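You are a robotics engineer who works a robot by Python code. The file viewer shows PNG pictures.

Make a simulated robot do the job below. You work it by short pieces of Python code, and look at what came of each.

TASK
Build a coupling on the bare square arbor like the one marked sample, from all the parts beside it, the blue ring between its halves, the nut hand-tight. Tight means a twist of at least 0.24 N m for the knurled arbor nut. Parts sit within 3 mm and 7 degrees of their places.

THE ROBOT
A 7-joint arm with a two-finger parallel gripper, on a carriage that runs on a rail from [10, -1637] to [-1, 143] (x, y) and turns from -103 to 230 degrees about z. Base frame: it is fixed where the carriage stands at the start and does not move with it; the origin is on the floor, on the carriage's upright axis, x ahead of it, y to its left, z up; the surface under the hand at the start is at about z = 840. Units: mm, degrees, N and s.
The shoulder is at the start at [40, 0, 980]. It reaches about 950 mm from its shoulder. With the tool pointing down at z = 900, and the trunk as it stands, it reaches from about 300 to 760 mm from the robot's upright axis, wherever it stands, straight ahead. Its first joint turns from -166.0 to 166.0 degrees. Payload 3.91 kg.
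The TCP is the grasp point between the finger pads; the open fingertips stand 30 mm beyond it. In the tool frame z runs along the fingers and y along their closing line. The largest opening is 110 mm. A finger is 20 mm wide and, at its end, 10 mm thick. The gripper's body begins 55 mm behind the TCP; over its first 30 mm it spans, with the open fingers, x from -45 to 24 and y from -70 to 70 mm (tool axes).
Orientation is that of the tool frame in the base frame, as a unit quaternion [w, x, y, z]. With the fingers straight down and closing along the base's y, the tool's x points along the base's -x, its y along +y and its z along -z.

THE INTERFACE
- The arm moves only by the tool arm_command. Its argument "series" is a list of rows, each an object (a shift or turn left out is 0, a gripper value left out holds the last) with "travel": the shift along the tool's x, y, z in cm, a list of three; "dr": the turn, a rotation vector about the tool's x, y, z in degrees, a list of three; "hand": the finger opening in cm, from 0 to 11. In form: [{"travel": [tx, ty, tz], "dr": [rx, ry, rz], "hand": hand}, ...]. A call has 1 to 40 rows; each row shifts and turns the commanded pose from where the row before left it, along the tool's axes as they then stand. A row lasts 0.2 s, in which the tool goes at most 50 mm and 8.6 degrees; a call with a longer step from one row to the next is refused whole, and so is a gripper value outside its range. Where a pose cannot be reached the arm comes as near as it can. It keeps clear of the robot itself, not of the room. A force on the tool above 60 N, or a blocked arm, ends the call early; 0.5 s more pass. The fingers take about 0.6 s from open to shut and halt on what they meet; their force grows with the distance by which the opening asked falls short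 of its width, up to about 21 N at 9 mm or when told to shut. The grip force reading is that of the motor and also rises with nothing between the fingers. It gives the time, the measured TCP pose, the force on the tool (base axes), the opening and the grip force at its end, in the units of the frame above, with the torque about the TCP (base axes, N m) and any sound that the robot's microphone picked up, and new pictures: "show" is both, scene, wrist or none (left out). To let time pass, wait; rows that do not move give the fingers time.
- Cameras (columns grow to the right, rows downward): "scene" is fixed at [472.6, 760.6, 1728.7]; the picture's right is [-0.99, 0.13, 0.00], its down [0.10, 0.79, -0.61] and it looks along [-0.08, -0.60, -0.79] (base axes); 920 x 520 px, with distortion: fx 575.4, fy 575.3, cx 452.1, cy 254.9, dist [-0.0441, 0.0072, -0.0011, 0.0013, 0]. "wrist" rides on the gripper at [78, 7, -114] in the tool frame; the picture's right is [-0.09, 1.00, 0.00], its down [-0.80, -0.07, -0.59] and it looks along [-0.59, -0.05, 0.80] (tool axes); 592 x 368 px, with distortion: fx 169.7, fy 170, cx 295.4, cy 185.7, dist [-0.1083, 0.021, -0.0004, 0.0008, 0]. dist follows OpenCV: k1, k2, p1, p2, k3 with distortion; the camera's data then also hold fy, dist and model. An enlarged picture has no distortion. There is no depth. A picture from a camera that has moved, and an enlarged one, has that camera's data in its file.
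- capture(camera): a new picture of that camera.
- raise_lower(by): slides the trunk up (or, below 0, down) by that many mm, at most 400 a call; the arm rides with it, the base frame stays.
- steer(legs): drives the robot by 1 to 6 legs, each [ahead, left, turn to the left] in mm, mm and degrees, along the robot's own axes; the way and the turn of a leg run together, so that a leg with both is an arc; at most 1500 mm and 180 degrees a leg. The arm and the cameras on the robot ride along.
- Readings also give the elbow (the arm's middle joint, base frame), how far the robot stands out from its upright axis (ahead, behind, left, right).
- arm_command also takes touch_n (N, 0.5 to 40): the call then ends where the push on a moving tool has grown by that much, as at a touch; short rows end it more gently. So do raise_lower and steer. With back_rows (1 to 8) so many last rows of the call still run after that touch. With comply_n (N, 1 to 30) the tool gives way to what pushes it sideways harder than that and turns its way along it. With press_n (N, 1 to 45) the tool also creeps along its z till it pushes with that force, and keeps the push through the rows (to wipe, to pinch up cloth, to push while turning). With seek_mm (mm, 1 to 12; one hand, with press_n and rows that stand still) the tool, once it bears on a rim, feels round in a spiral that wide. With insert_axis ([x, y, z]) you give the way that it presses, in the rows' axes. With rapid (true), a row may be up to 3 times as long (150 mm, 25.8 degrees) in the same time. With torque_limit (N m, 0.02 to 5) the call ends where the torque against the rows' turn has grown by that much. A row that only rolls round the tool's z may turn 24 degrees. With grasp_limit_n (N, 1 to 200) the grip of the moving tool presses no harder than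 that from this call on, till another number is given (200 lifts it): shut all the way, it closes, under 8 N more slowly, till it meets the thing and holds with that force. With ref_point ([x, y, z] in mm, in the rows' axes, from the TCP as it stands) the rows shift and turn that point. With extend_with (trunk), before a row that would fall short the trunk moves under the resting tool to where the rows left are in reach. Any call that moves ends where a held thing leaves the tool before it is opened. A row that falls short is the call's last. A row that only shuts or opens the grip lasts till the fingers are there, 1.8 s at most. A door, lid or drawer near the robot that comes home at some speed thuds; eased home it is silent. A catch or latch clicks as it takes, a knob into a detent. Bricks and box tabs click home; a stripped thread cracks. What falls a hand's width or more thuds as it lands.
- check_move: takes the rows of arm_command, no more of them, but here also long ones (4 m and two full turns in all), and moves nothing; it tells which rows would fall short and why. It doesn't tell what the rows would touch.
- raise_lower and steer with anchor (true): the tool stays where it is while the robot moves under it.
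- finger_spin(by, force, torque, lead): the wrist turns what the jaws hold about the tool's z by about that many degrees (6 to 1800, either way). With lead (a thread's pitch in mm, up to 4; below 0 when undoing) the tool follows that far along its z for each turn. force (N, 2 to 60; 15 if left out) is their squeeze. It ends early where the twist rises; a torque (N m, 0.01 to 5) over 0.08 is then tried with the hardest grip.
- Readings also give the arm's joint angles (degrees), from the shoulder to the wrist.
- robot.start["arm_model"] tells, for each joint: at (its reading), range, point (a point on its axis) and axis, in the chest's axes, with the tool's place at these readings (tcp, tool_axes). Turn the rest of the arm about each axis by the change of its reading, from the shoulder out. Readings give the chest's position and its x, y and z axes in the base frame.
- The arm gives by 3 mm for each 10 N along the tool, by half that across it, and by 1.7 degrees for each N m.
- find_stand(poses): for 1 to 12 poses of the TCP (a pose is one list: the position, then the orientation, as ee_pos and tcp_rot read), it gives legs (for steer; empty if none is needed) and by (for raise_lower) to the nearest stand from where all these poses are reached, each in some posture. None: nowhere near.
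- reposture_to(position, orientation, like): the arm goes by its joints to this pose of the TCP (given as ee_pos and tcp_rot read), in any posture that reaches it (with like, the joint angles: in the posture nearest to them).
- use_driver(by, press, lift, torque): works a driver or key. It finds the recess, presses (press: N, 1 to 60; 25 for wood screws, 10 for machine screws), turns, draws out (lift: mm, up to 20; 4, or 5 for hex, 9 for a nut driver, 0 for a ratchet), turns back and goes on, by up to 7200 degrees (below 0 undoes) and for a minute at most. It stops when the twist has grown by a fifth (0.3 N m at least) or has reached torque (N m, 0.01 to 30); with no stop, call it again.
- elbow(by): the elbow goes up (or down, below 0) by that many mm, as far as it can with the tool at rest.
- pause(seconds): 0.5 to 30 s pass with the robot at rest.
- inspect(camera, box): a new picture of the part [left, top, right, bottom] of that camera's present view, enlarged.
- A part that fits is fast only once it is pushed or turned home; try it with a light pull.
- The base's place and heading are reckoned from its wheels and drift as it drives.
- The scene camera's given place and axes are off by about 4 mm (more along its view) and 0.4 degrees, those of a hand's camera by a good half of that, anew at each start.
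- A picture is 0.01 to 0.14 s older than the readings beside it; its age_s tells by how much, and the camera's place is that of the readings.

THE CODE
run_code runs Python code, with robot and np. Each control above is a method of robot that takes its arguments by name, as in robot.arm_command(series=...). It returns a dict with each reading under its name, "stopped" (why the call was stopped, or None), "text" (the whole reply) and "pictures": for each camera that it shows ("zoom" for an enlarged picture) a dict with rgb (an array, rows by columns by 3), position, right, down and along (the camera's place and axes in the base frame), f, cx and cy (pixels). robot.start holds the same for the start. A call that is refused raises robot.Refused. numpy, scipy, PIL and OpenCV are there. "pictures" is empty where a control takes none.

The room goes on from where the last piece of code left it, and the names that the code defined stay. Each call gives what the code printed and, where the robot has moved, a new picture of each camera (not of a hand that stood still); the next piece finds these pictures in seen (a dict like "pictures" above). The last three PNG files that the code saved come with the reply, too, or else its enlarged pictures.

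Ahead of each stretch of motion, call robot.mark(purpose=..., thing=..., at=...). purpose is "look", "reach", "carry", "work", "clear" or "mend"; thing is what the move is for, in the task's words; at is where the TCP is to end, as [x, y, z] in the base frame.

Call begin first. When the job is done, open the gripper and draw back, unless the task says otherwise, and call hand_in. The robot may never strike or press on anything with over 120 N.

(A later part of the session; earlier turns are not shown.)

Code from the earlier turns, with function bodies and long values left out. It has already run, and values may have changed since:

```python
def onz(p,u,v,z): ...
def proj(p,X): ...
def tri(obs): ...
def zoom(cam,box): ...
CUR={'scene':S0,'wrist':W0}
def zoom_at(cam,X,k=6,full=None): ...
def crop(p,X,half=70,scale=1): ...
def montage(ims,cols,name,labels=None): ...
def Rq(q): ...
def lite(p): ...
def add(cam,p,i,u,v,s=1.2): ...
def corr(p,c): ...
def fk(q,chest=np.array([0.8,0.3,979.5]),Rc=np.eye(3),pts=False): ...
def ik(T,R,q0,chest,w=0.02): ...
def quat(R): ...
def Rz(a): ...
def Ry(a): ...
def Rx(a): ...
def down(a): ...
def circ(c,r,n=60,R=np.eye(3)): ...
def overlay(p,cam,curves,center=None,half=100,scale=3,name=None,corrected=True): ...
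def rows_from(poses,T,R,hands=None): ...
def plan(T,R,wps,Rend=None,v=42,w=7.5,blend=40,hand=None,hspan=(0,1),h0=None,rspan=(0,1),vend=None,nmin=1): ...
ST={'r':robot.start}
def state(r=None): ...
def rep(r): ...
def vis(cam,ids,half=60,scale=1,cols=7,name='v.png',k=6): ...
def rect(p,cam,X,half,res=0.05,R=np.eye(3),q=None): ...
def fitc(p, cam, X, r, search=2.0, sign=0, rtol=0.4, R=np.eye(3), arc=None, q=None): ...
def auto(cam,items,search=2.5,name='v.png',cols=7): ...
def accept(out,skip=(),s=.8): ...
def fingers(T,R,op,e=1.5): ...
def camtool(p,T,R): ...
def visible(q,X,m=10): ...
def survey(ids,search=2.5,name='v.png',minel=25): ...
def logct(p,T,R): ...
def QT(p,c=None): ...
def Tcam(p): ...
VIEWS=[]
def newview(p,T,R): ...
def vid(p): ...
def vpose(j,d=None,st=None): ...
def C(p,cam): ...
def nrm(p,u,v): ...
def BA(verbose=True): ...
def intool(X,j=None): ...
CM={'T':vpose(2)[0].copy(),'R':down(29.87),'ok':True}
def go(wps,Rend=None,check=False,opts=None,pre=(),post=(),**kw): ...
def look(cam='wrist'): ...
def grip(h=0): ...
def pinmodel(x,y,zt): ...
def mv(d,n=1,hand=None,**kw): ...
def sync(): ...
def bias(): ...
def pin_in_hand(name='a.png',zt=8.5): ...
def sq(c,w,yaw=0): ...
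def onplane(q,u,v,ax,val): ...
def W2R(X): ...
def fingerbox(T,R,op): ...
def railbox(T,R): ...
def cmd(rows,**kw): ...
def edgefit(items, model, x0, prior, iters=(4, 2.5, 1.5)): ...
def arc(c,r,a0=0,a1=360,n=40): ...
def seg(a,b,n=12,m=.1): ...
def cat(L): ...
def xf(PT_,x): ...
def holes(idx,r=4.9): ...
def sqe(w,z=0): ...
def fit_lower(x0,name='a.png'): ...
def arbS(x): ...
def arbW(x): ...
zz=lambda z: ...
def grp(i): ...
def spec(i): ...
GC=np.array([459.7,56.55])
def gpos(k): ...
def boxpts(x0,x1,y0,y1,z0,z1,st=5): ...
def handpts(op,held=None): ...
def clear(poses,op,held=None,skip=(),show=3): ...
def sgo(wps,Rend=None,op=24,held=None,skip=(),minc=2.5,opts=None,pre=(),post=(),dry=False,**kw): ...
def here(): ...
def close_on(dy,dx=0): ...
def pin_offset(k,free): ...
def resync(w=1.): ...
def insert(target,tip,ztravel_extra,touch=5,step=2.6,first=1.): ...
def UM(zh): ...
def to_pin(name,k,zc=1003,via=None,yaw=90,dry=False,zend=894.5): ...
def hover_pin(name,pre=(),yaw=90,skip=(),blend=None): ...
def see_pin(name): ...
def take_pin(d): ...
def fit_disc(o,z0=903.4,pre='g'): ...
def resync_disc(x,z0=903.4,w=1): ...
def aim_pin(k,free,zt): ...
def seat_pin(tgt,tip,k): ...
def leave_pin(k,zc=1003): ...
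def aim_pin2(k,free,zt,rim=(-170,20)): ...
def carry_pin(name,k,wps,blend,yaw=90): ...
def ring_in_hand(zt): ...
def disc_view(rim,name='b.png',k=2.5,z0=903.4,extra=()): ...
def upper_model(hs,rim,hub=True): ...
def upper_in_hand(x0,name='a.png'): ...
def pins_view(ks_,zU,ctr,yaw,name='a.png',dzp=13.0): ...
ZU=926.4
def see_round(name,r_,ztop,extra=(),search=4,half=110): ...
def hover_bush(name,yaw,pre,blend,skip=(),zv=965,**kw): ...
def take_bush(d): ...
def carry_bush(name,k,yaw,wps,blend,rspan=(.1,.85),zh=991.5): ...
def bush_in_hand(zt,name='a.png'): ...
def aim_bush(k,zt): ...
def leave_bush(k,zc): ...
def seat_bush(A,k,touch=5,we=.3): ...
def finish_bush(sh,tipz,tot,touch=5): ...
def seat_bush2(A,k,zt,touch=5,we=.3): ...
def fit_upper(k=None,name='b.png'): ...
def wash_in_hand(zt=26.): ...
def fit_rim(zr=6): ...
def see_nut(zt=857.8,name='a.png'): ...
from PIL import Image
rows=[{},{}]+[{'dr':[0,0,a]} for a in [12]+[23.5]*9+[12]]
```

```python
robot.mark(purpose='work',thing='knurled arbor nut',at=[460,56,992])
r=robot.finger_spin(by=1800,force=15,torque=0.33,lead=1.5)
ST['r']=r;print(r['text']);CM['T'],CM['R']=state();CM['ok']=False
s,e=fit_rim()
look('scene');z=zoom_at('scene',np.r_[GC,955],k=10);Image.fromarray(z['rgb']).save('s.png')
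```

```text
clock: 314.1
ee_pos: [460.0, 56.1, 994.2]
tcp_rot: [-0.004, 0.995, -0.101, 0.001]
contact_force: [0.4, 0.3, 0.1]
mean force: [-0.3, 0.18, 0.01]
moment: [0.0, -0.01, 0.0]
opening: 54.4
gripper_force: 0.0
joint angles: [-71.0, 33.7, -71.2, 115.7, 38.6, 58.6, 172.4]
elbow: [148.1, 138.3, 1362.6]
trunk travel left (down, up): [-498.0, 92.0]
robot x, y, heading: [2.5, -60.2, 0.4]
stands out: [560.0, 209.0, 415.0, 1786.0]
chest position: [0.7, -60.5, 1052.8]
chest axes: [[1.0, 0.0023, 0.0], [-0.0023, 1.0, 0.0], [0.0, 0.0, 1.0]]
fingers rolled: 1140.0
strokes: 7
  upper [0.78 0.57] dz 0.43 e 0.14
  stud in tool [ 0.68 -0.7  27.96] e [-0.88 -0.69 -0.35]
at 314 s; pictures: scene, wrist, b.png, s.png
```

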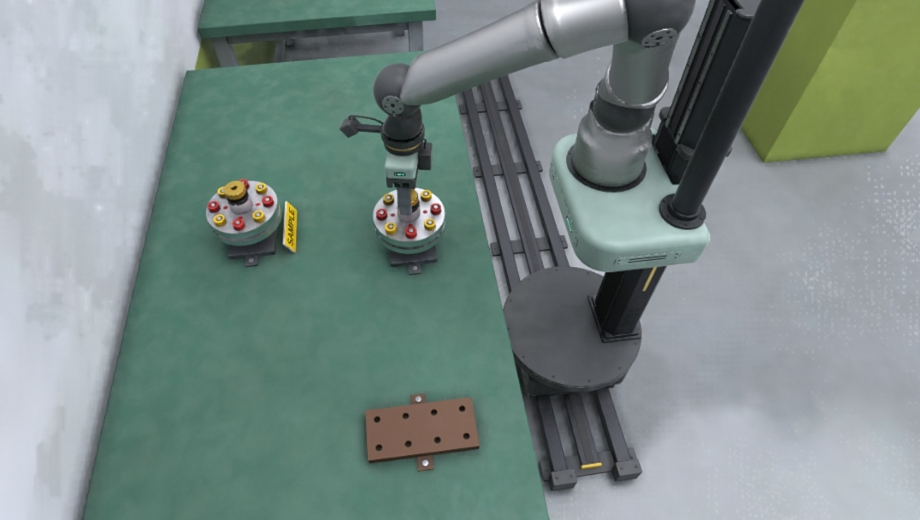

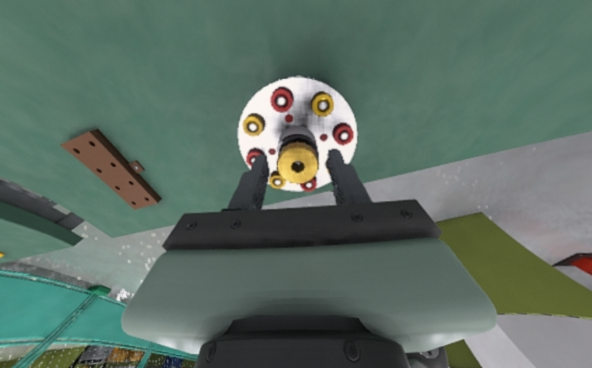

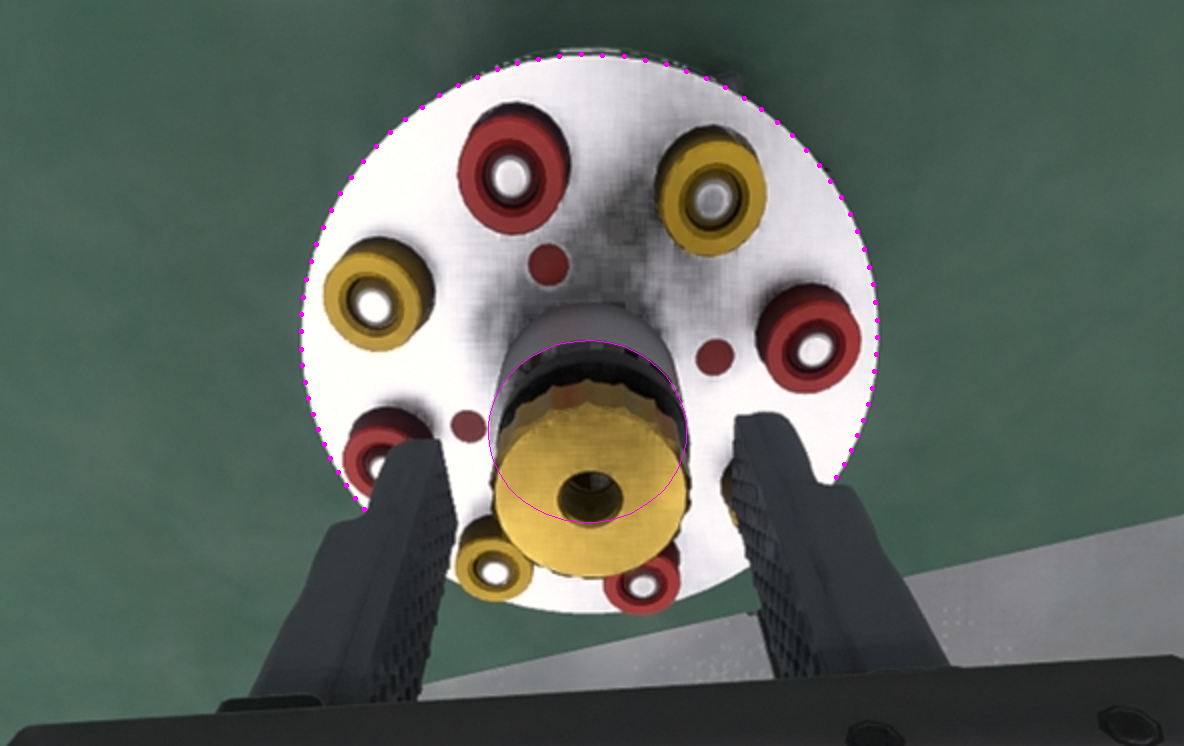

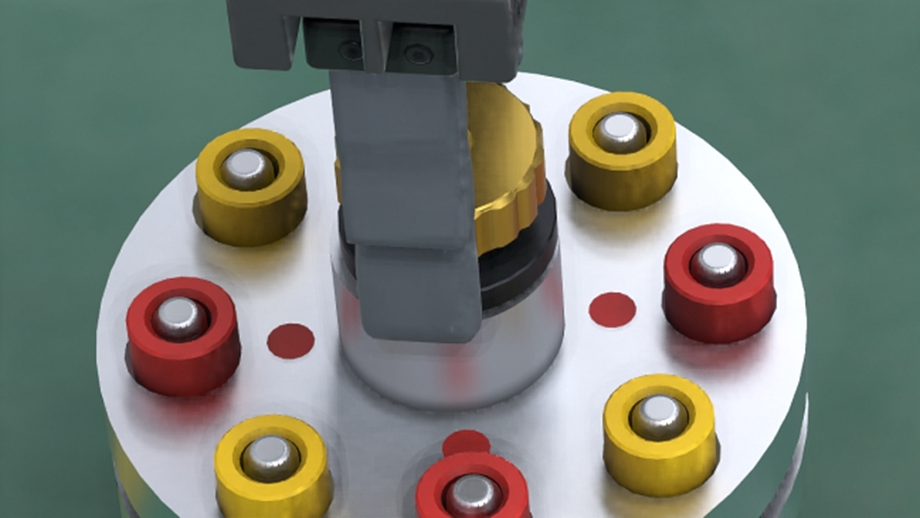

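```python
print({k:v for k,v in r.items() if k not in ('text','pictures')})
def nut_z():
    qf=C(CUR['wrist'],'wrist');T,R=vpose(len(VIEWS)-1)
    t=T+R@np.array([.3,-.25,18.47]);z=zoom_at('wrist',t,full=qf)
    m=cat([arc([0,0,0],17.75,0,360,200),arc([0,0,0],6.2,0,360,80)])
    x,e=edgefit([C(z,'wrist')],lambda x:[xf(m,x)],np.r_[t,0,0,0],[3,3,3,.01,.01,.01],iters=(14,8,4,2,1.2))
    overlay(z,'wrist',[circ(x[:3],17.75),circ(x[:3],6.2)],center=x[:3],half=160,scale=3,name='a.png');print('nut in tool',intool(x[:3]),e);return intool(x[:3])
n=nut_z();print('nut top over stud top',s[2]-n[2])
```

```text
{'stopped': None, 'clock': 314.1, 'ee_pos': [460.0, 56.1, 994.2], 'tcp_rot': [-0.004, 0.995, -0.101, 0.001], 'contact_force': [0.4, 0.3, 0.1], 'mean force': [-0.3, 0.18, 0.01], 'moment': [0.0, -0.01, 0.0], 'opening': 54.4, 'gripper_force': 0.0, 'joint angles': [-71.0, 33.7, -71.2, 115.7, 38.6, 58.6, 172.4], 'elbow': [148.1, 138.3, 1362.6], 'trunk travel left (down, up)': [-498.0, 92.0], 'robot x, y, heading': [2.5, -60.2, 0.4], 'stands out': [560.0, 209.0, 415.0, 1786.0], 'chest position': [0.7, -60.5, 1052.8], 'chest axes': [[1.0, 0.0023, 0.0], [-0.0023, 1.0, 0.0], [0.0, 0.0, 1.0]], 'fingers rolled': 1140.0, 'strokes': 7}
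nut in tool [-0.31 -0.26 19.45] 0.1678805974100513
nut top over stud top 8.508808285653071
at 314 s; pictures: a.png
```

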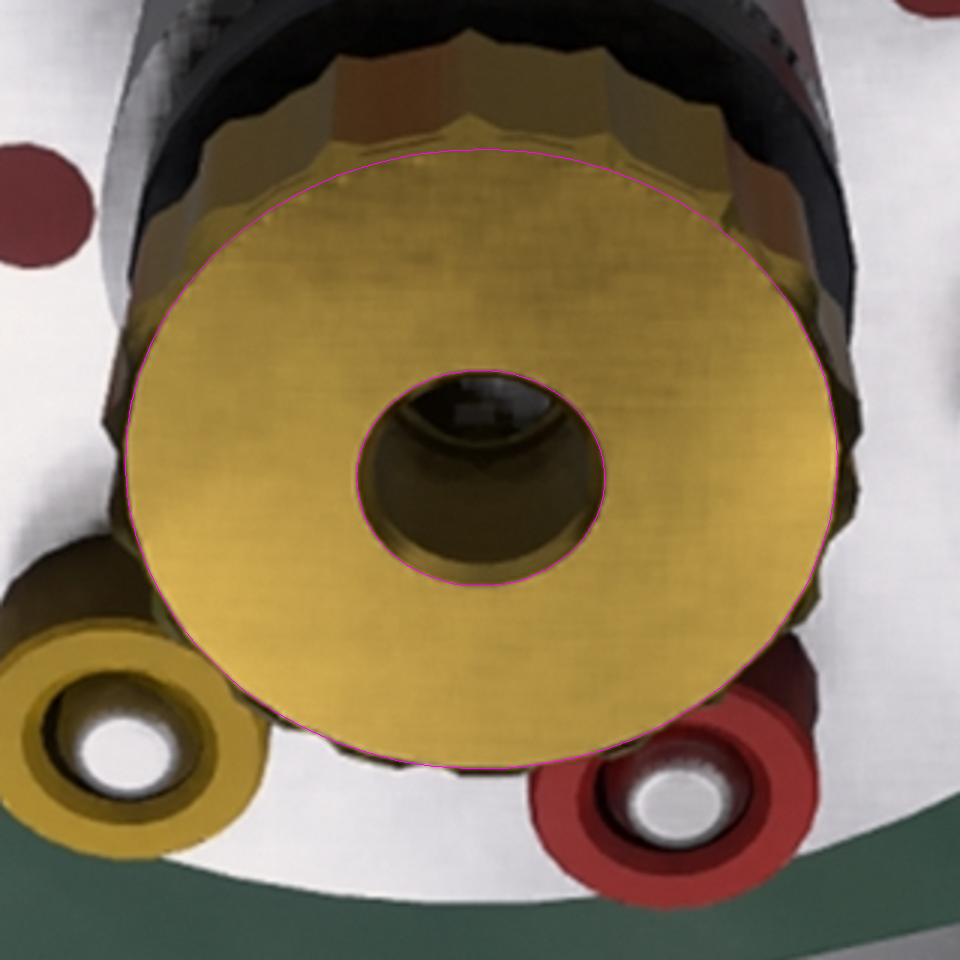

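```python
r=robot.finger_spin(by=900,force=15,torque=0.33,lead=1.5)
ST['r']=r;print(r['text']);print(r['stopped']);CM['T'],CM['R']=state();CM['ok']=False
s,e=fit_rim();n=nut_z();print('nut top over stud top',s[2]-n[2])
look('scene');z=zoom_at('scene',np.r_[GC,955],k=10);Image.fromarray(z['rgb']).save('s.png')
```

```text
clock: 357.8
ee_pos: [460.1, 55.8, 996.6]
tcp_rot: [0.0, 0.755, 0.655, 0.001]
contact_force: [-0.4, -0.4, 0.5]
mean force: [0.21, -0.04, -0.13]
moment: [-0.01, 0.02, -0.01]
opening: 54.4
gripper_force: 0.0
joint angles: [-50.6, 19.7, -41.3, 115.5, 16.8, 50.7, 98.3]
elbow: [159.2, 45.6, 1402.3]
trunk travel left (down, up): [-498.0, 92.0]
robot x, y, heading: [2.5, -60.2, 0.4]
stands out: [518.0, 209.0, 415.0, 1786.0]
chest position: [0.6, -60.5, 1052.8]
chest axes: [[1.0, 0.0023, 0.0], [-0.0023, 1.0, 0.0], [0.0, 0.0, 1.0]]
fingers rolled: 446.0
strokes: 5
stopped: the twist at the wrist rose to the torque asked for
the twist at the wrist rose to the torque asked for
  upper [-0.61  1.05] dz 0.01 e 0.11
  stud in tool [ 0.15 -0.01 29.3 ] e [-0.15  0.2  -1.4 ]
nut in tool [-0.89 -0.25 20.96] 0.16362636585902618
nut top over stud top 8.342136262409156
at 358 s; pictures: scene, wrist, b.png, a.png, s.png
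```

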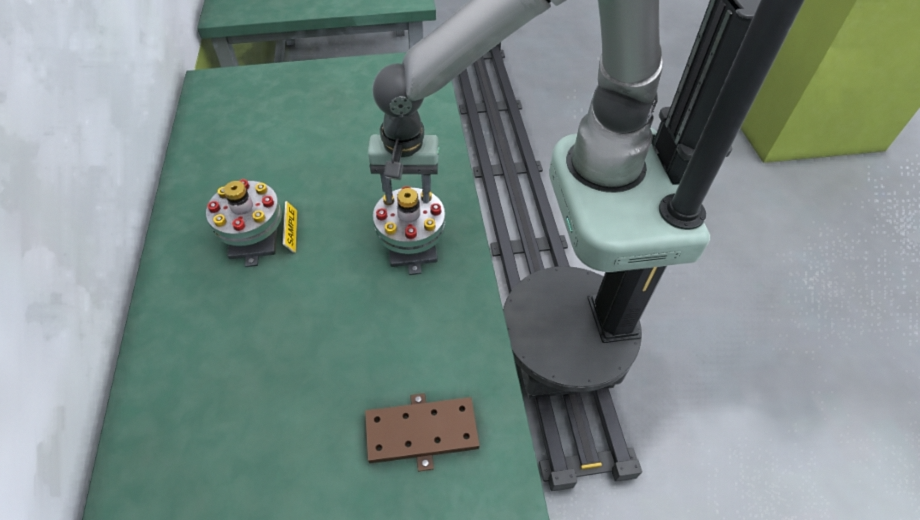

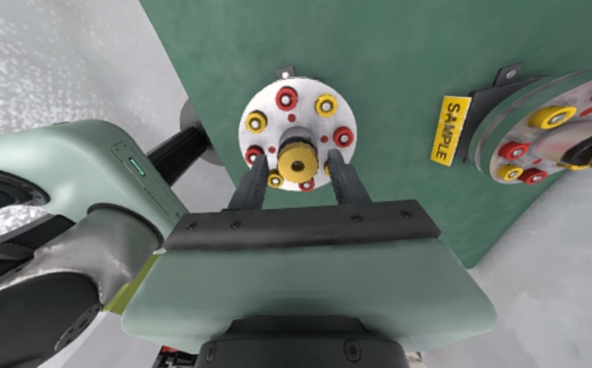

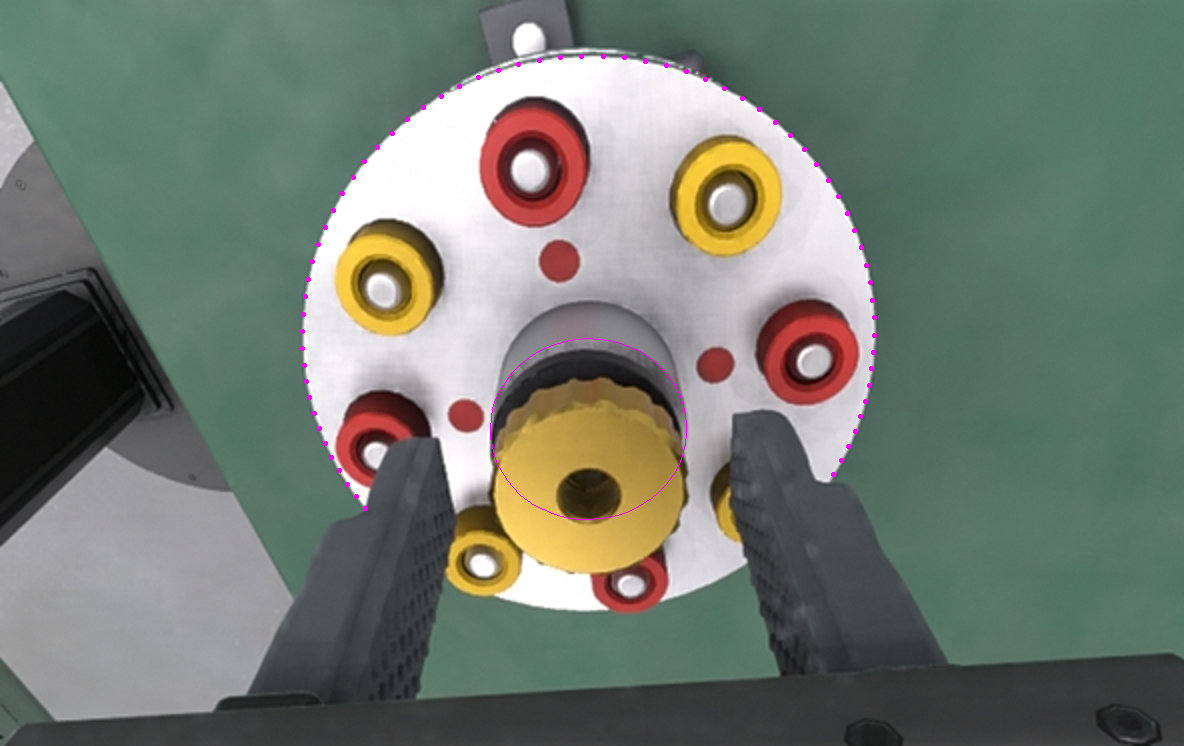

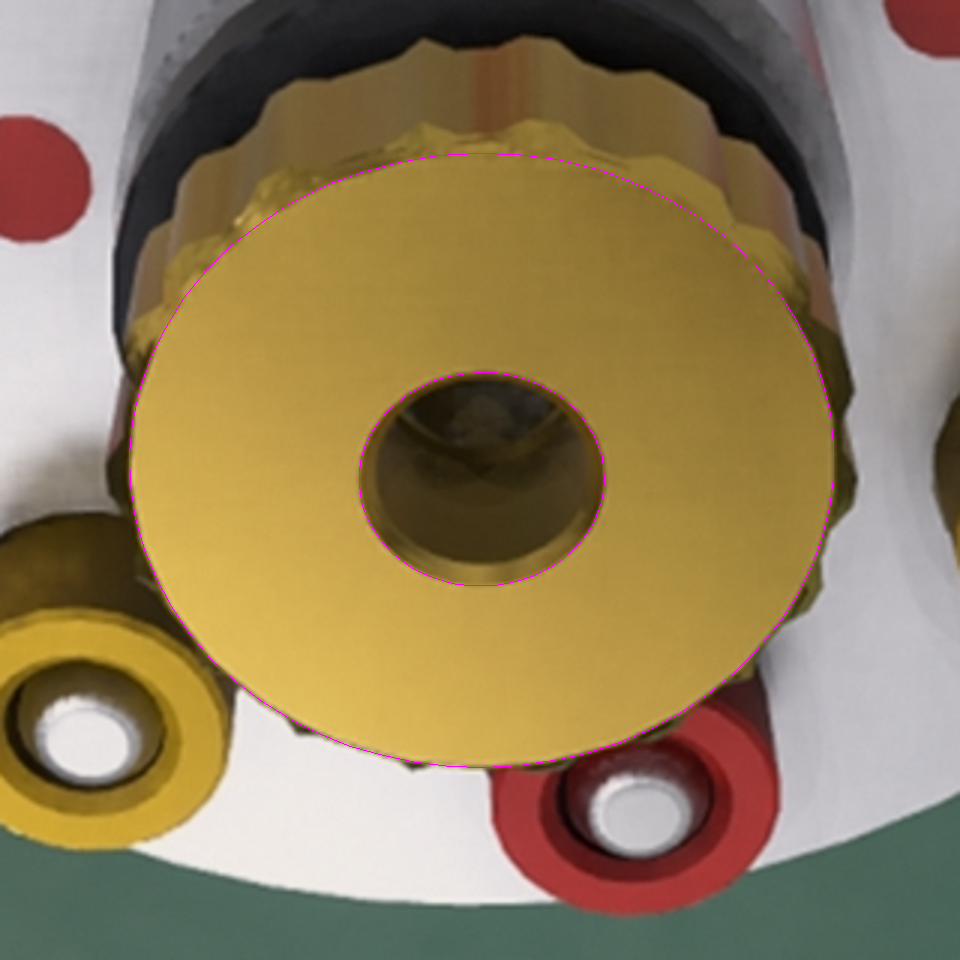

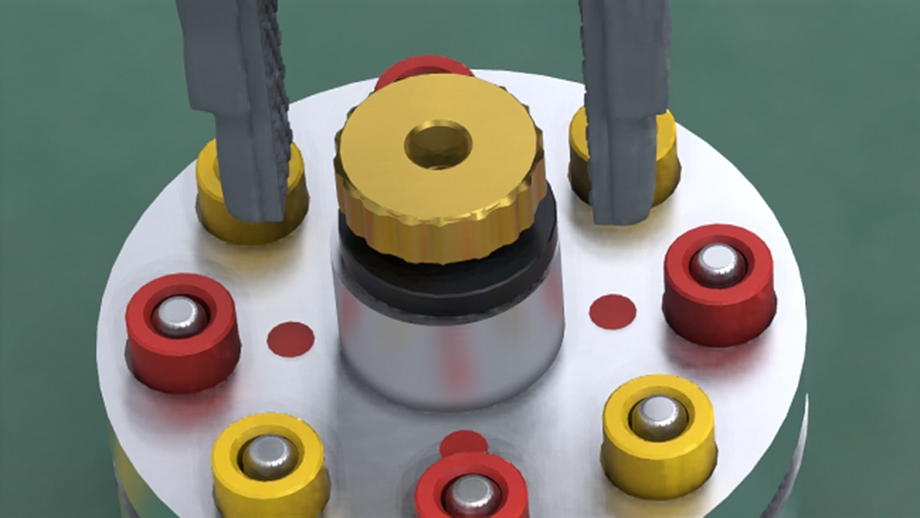

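```python
look('scene')
zs={}
for nm,c in (('mine',GC),('sample',np.array([766,11.]))):
    zs[nm]=zoom_at('scene',np.r_[c,925],k=5)
im=np.concatenate([zs['mine']['rgb'],zs['sample']['rgb']],0);Image.fromarray(im).resize((1380,1560)).save('s.png')
```

```text
at 358 s; pictures: s.png
```

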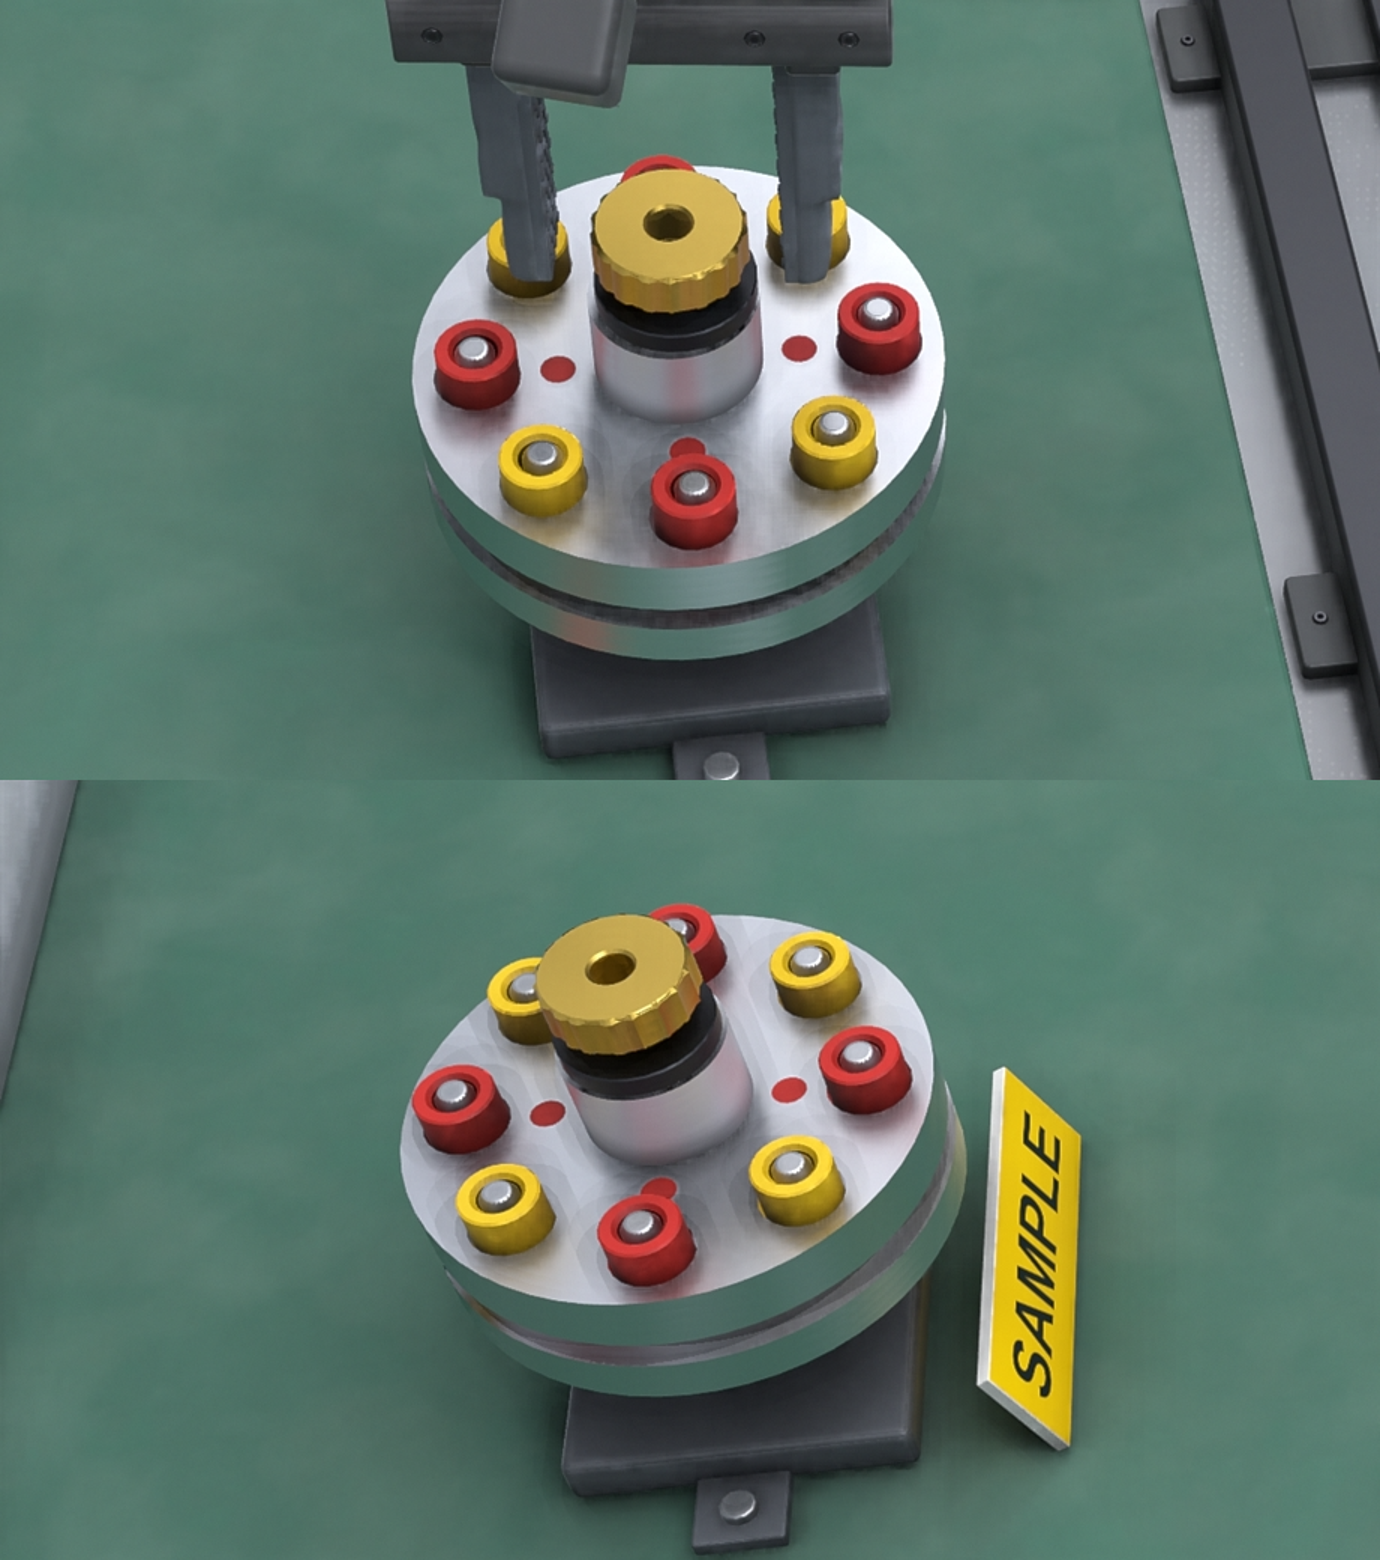

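```python
RES={}
for nm,c in (('mine',GC),('sample',np.array([766,11.]))):
    z=zoom_at('scene',np.r_[c,935],k=6);q=C(z,'scene')
    m=cat([arc([0,0,0],66.05,-20,200,200)]) 
    x,e=edgefit([q],lambda x:[xf(m,x)],np.r_[c,ZU,0,0,0],[3,3,.001,.001,.001,.001],iters=(6,4,2,1.2))
    mn=cat([arc([0,0,0],17.75,0,360,200),arc([0,0,0],6.2,0,360,80)])
    # nut: free x, z; y pinned to axis
    xn,en=edgefit([q],lambda x:[xf(mn,x)],np.r_[x[:2],974,0,0,0],[3,.001,5,.001,.001,.001],iters=(4,3,2,1.2))
    print(nm,'rim',x[:3],round(e,2),'nut',xn[:3]-np.r_[x[:2],0],round(en,2))
    cur=[circ(x[:3],66.05),circ(xn[:3],17.75),circ(xn[:3],6.2)]
    # bushes
    if nm=='mine': a0=None
    best=None
    for a in np.arange(-22,23,1.):
        pts=np.array([np.r_[x[:2]+50*np.array([np.cos(np.radians(a+45*k)),np.sin(np.radians(a+45*k))]),937.3] for k in range(8)])
        sc=0
        for p in pts[:5]:
            uv=proj(q,circ(p,8.6)).round().astype(int);px=z['rgb'][uv[:,1].clip(0,519),uv[:,0].clip(0,919)].astype(float);sc+=(px[:,0]-px[:,2]).mean()
        if best is None or sc>best[0]: best=(sc,a,pts)
    print('  bush angle',best[1])
    cur+=[circ(p,10.3) for p in best[2]]
    RES[nm]=(z,x,xn)
    overlay(z,'scene',cur,center=np.r_[c,935],half=250,scale=2,name=nm+'.png')
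```

```text
mine rim [459.85  55.73 926.4 ] 0.11 nut [ -0.32  -0.   975.67] 0.36
  bush angle 0.0
sample rim [765.22  10.82 926.4 ] 0.44 nut [ -0.38  -0.   977.69] 0.41
  bush angle 1.0
at 358 s; pictures: mine.png, sample.png
```

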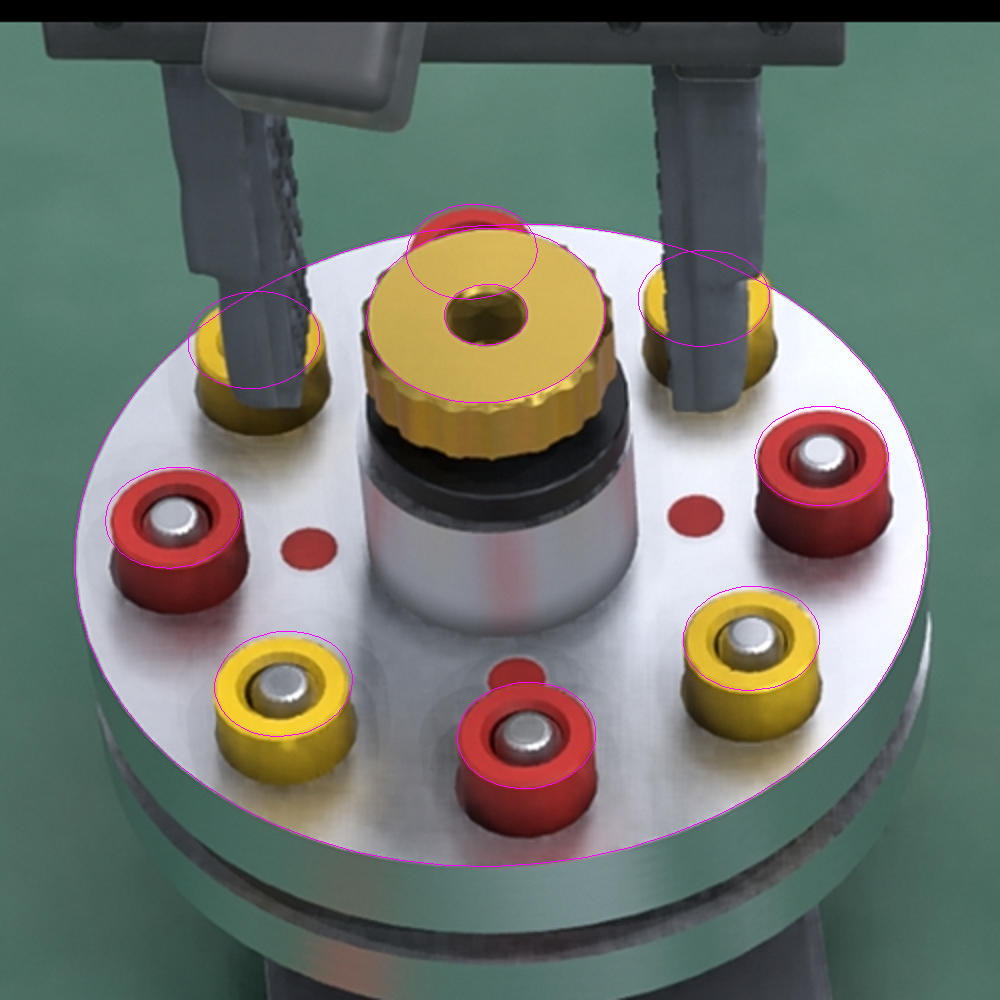

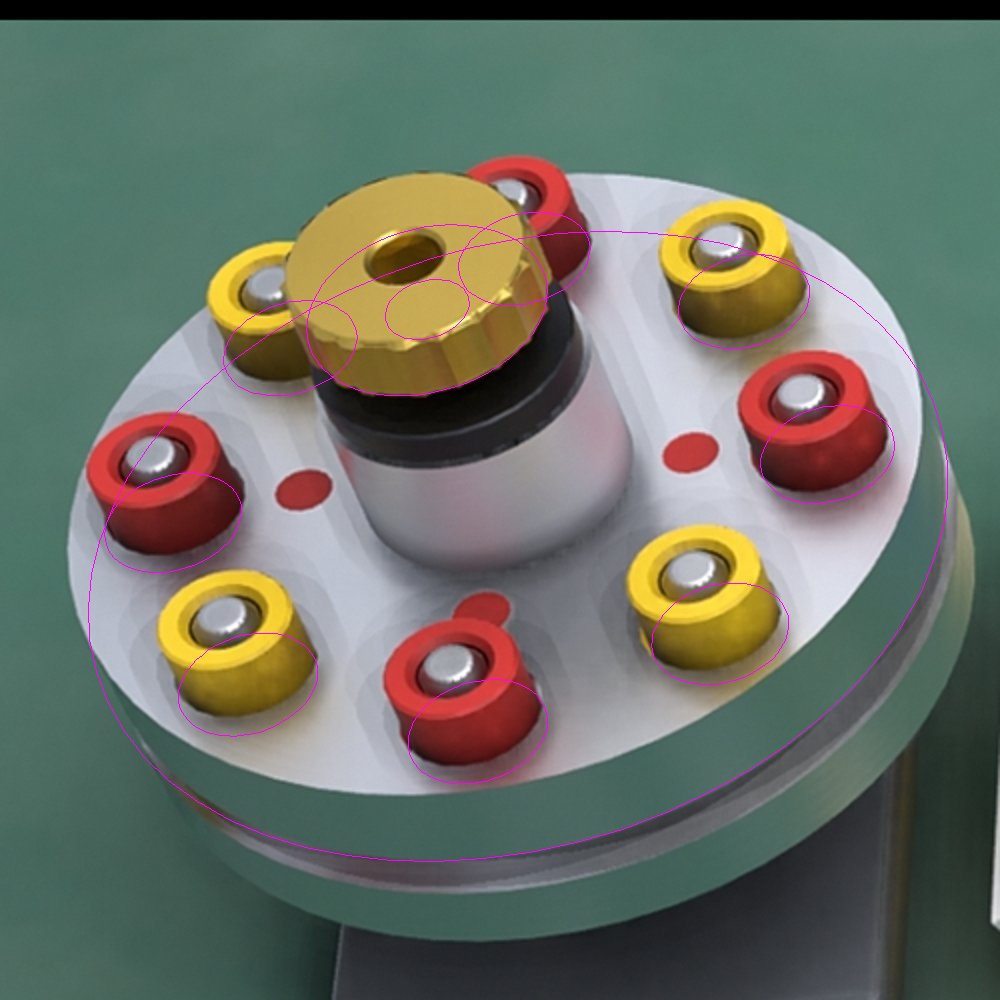

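```python
from scipy.optimize import least_squares
z,x,xn=RES['sample'];q=C(z,'scene')
uv0=proj(q,x[:3])[0]+np.array([-23,-62])/2
g=least_squares(lambda p:proj(q,np.r_[p,ZU])[0]-uv0,x[:2]).x;print(g)
for nm,c in (('mine',GC),('sample',g)):
    z=zoom_at('scene',np.r_[c,925],k=6);q=C(z,'scene')
    m=cat([arc([0,0,0],66.05,-20,200,200),arc([0,0,0],66.05,290,340,50)])
    x,e=edgefit([q],lambda x:[xf(m,x)],np.r_[c,ZU,0,0,0],[3,3,.001,.001,.001,.001],iters=(4,3,2,1.2))
    mn=cat([arc([0,0,0],17.75,0,360,200),arc([0,0,0],6.2,0,360,80)])
    xn,en=edgefit([q],lambda x:[xf(mn,x)],np.r_[x[:2],975,0,0,0],[3,.001,5,.001,.001,.001],iters=(3,2,1.2))
    ml=arc([0,0,0],66.05,50,130,100)
    xl,el=edgefit([q],lambda x:[xf(ml,x)],np.r_[x[:2],ZU-38,0,0,0],[.001,.001,5,.001,.001,.001],iters=(5,3,2,1.2))
    print(nm,'rim',x[:3],round(e,2),'nut',xn[:3]-np.r_[x[:2],0],round(en,2),'low bottom',xl[2],round(el,2))
    cur=[circ(x[:3],66.05),circ(xn[:3],17.75),circ(xn[:3],6.2),xf(ml,xl)[0]]
    for k in range(8): cur.append(circ(np.r_[x[:2]+50*np.array([np.cos(np.radians(.4+45*k)),np.sin(np.radians(.4+45*k))]),937.3],10.1))
    cur.append(arc(np.r_[x[:2],955.4],20,20,160,50)[0])
    RES[nm]=(z,x,xn)
    overlay(z,'scene',cur,center=np.r_[c,925],half=250,scale=2,name=nm+'.png')
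```

```text
[769.99  -3.01]
mine rim [459.83  55.86 926.4 ] 0.12 nut [ -0.31  -0.   975.79] 0.37 low bottom 890.4200796259595 0.13
sample rim [770.15  -3.15 926.4 ] 0.13 nut [  0.03  -0.   975.62] 0.42 low bottom 890.1636340807402 0.09
at 358 s; pictures: mine.png, sample.png
```

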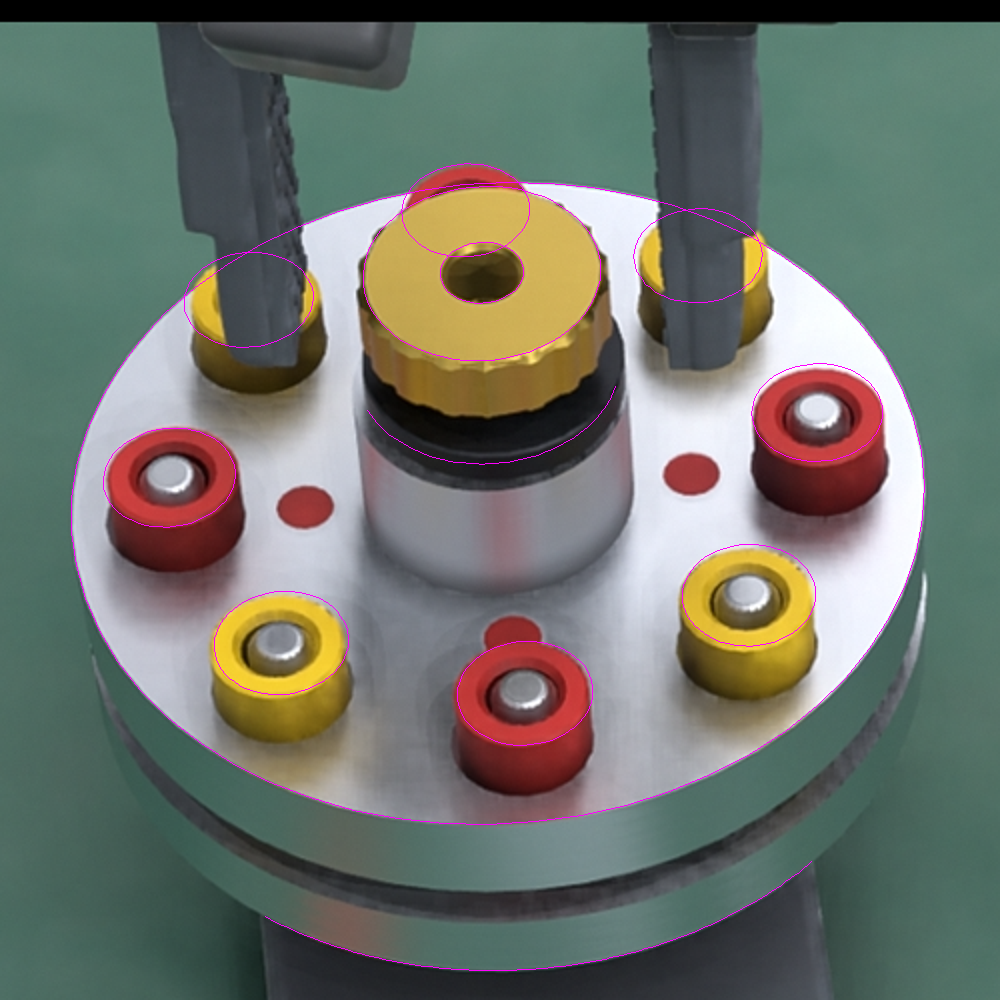

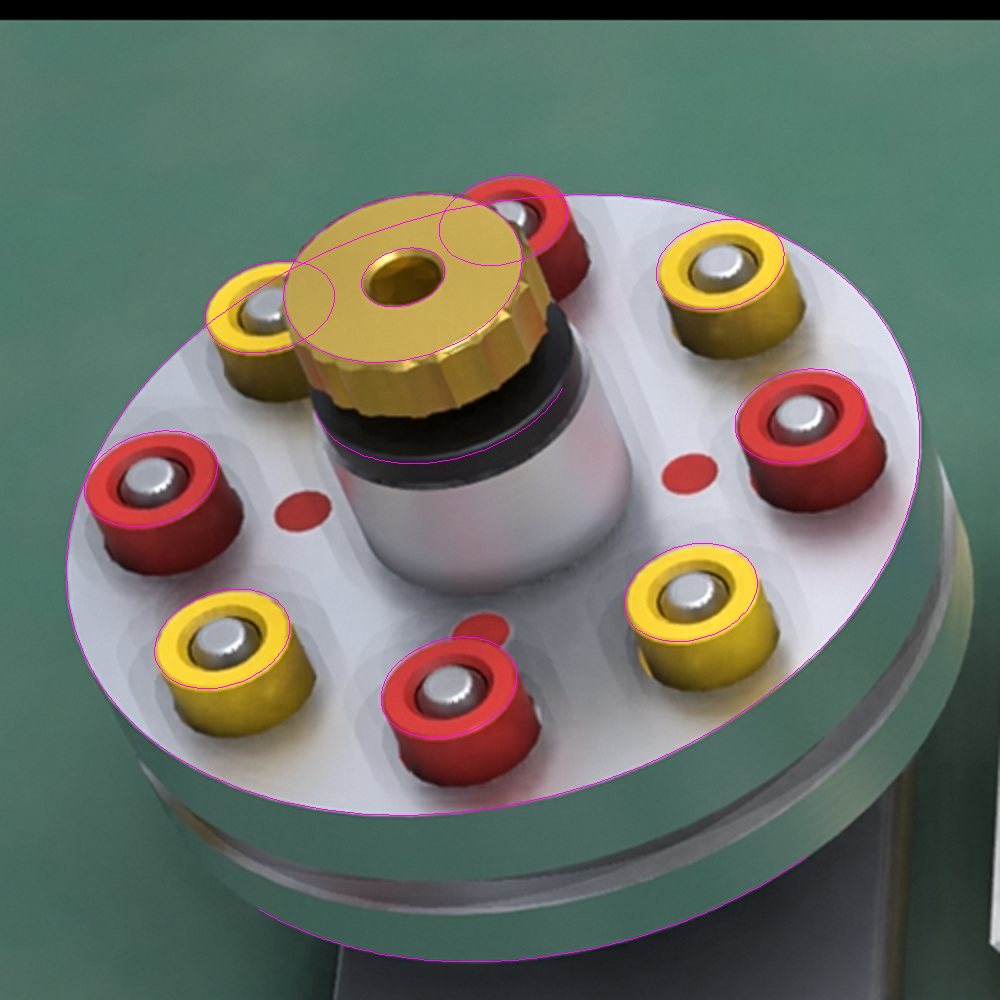

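```python
h=here()
tgt=[h[0],h[1],h[2]+120]
robot.mark(purpose='clear',thing='knurled arbor nut',at=[float(v) for v in W2R(tgt)])
r=sgo([tgt],None,op=54,post=[{}])
look('scene');z=zoom_at('scene',np.r_[615,27,925],k=2.6);Image.fromarray(z['rgb']).resize((1840,1040)).save('s.png')
qf=C(look(),'wrist');z=zoom_at('wrist',np.r_[GC,ZU],full=qf,k=3.5);Image.fromarray(z['rgb']).resize((1184,736)).save('w.png')
```

```text
clearance [(('finger', 'washer'), 19.0), (('finger', 'arb'), 22.7), (('finger', 'hub'), 23.5)]
t 359.3 T [ 459.7   56.7 1117. ] yaw -98.11 z [ 0.  0. -1.] F [-1.3, -0.2, 0.0] M [0.0, -0.02, 0.01] op 54.4 gf 0.2 q [-54.5, 10.1, -43.7, 105.0, 7.6, 67.7, 106.5]  
   ["joints allow a turn about the tool's z of: [120.0, -280.0]"]
   read-cmd [-0.4  0.9  0.4] [ 0.08 -0.09 -0.  ]
at 359 s; pictures: scene, wrist, s.png, w.png
```

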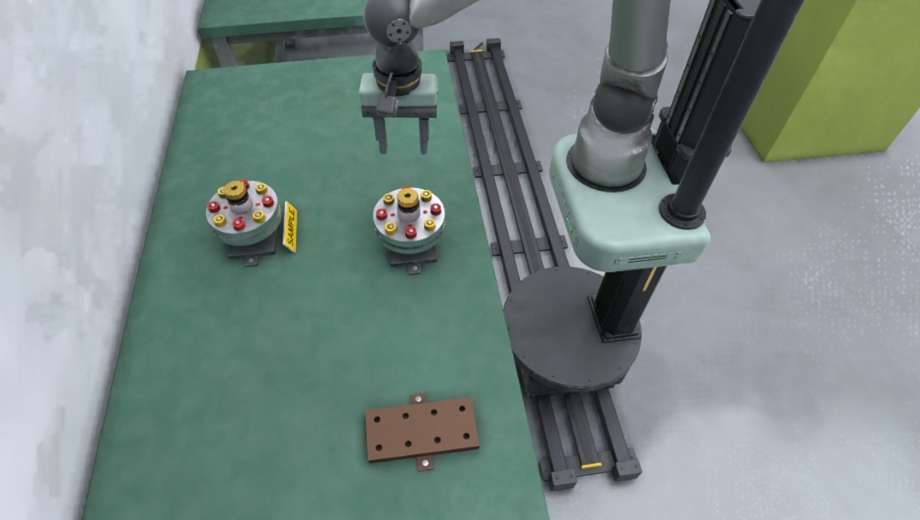

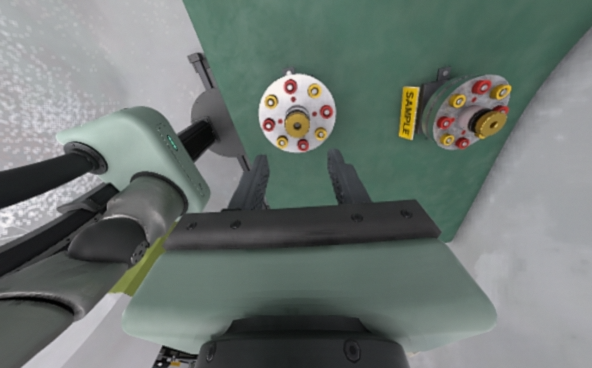

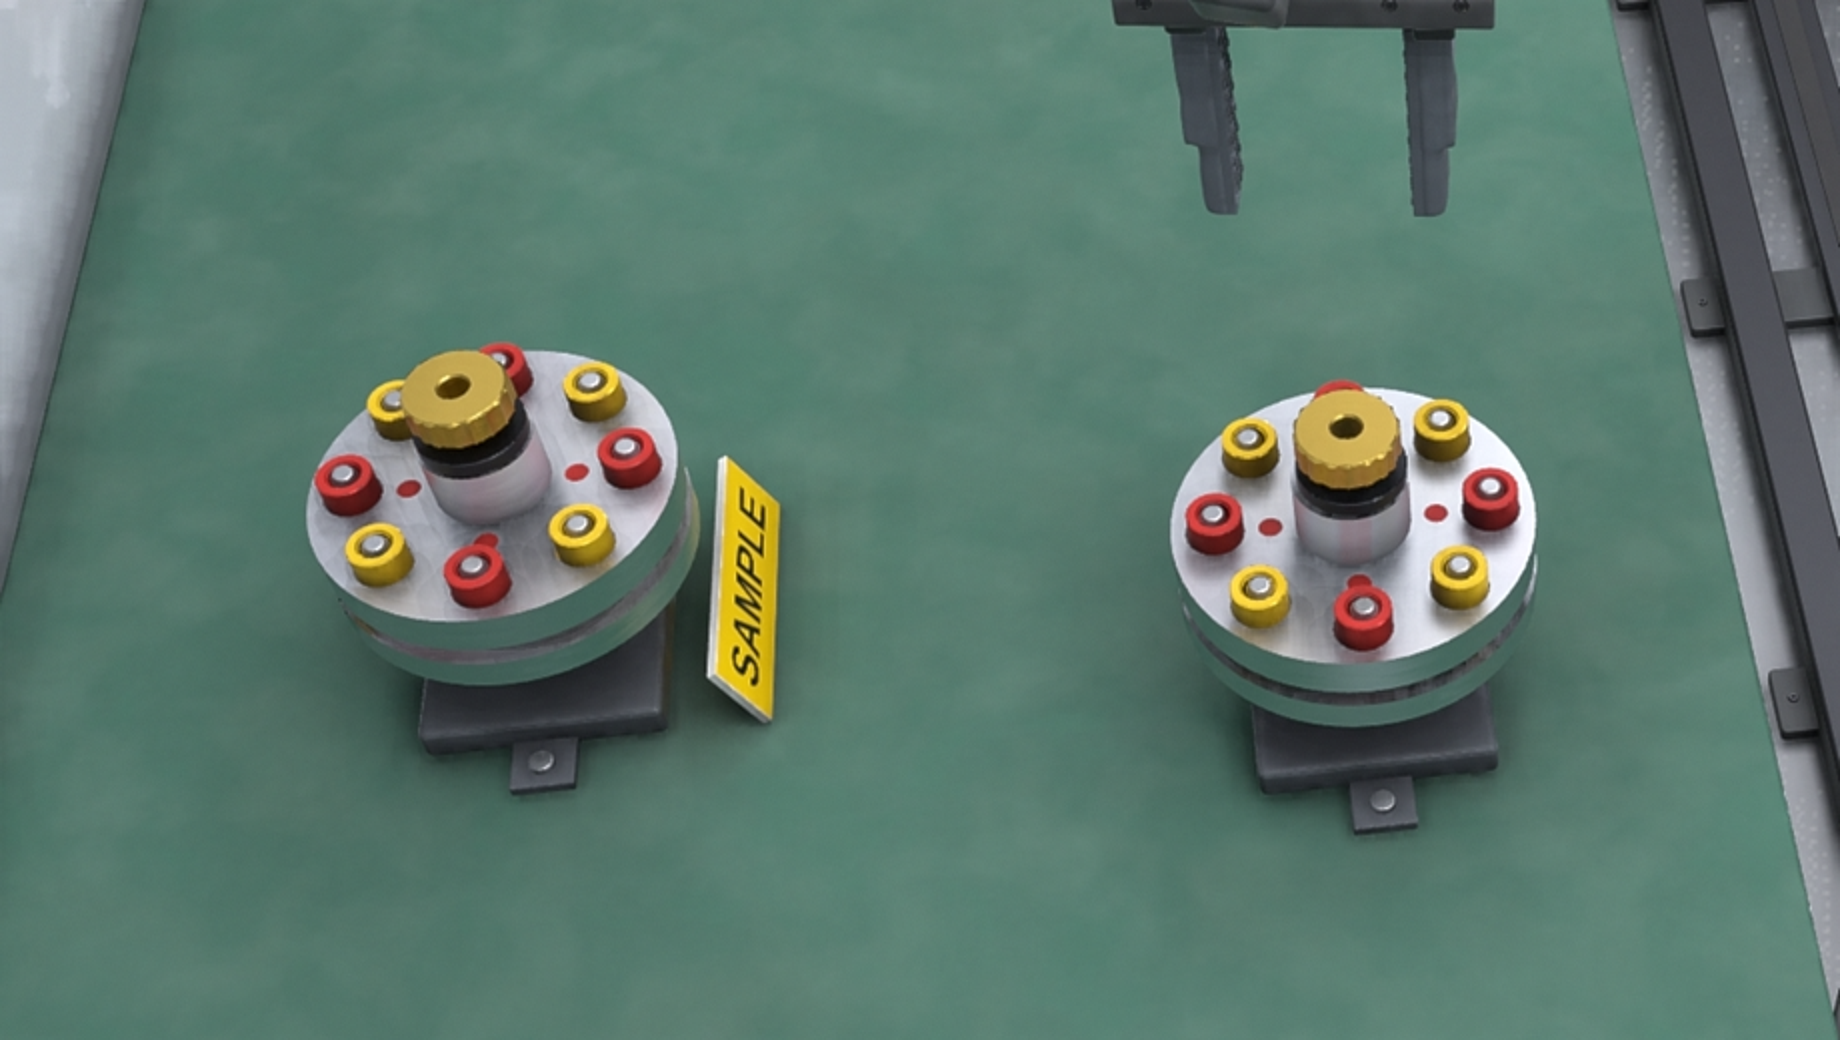

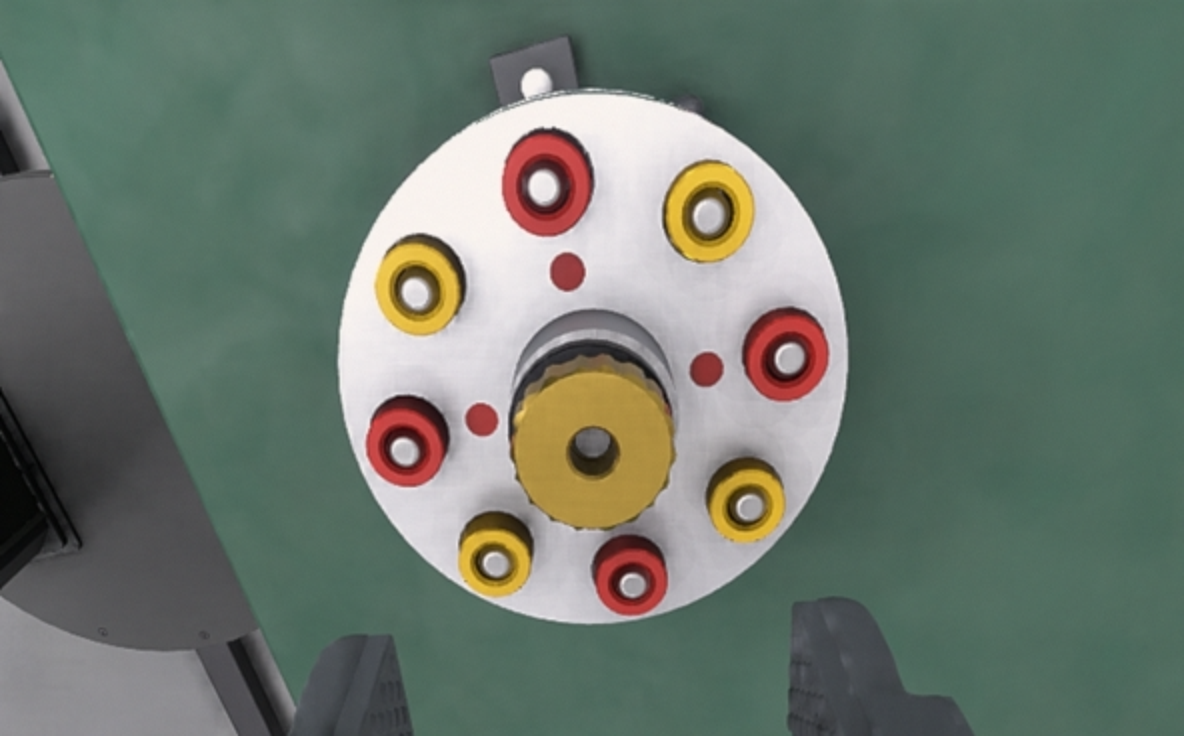

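Request:
hand_in()

```text
Handed in.
```

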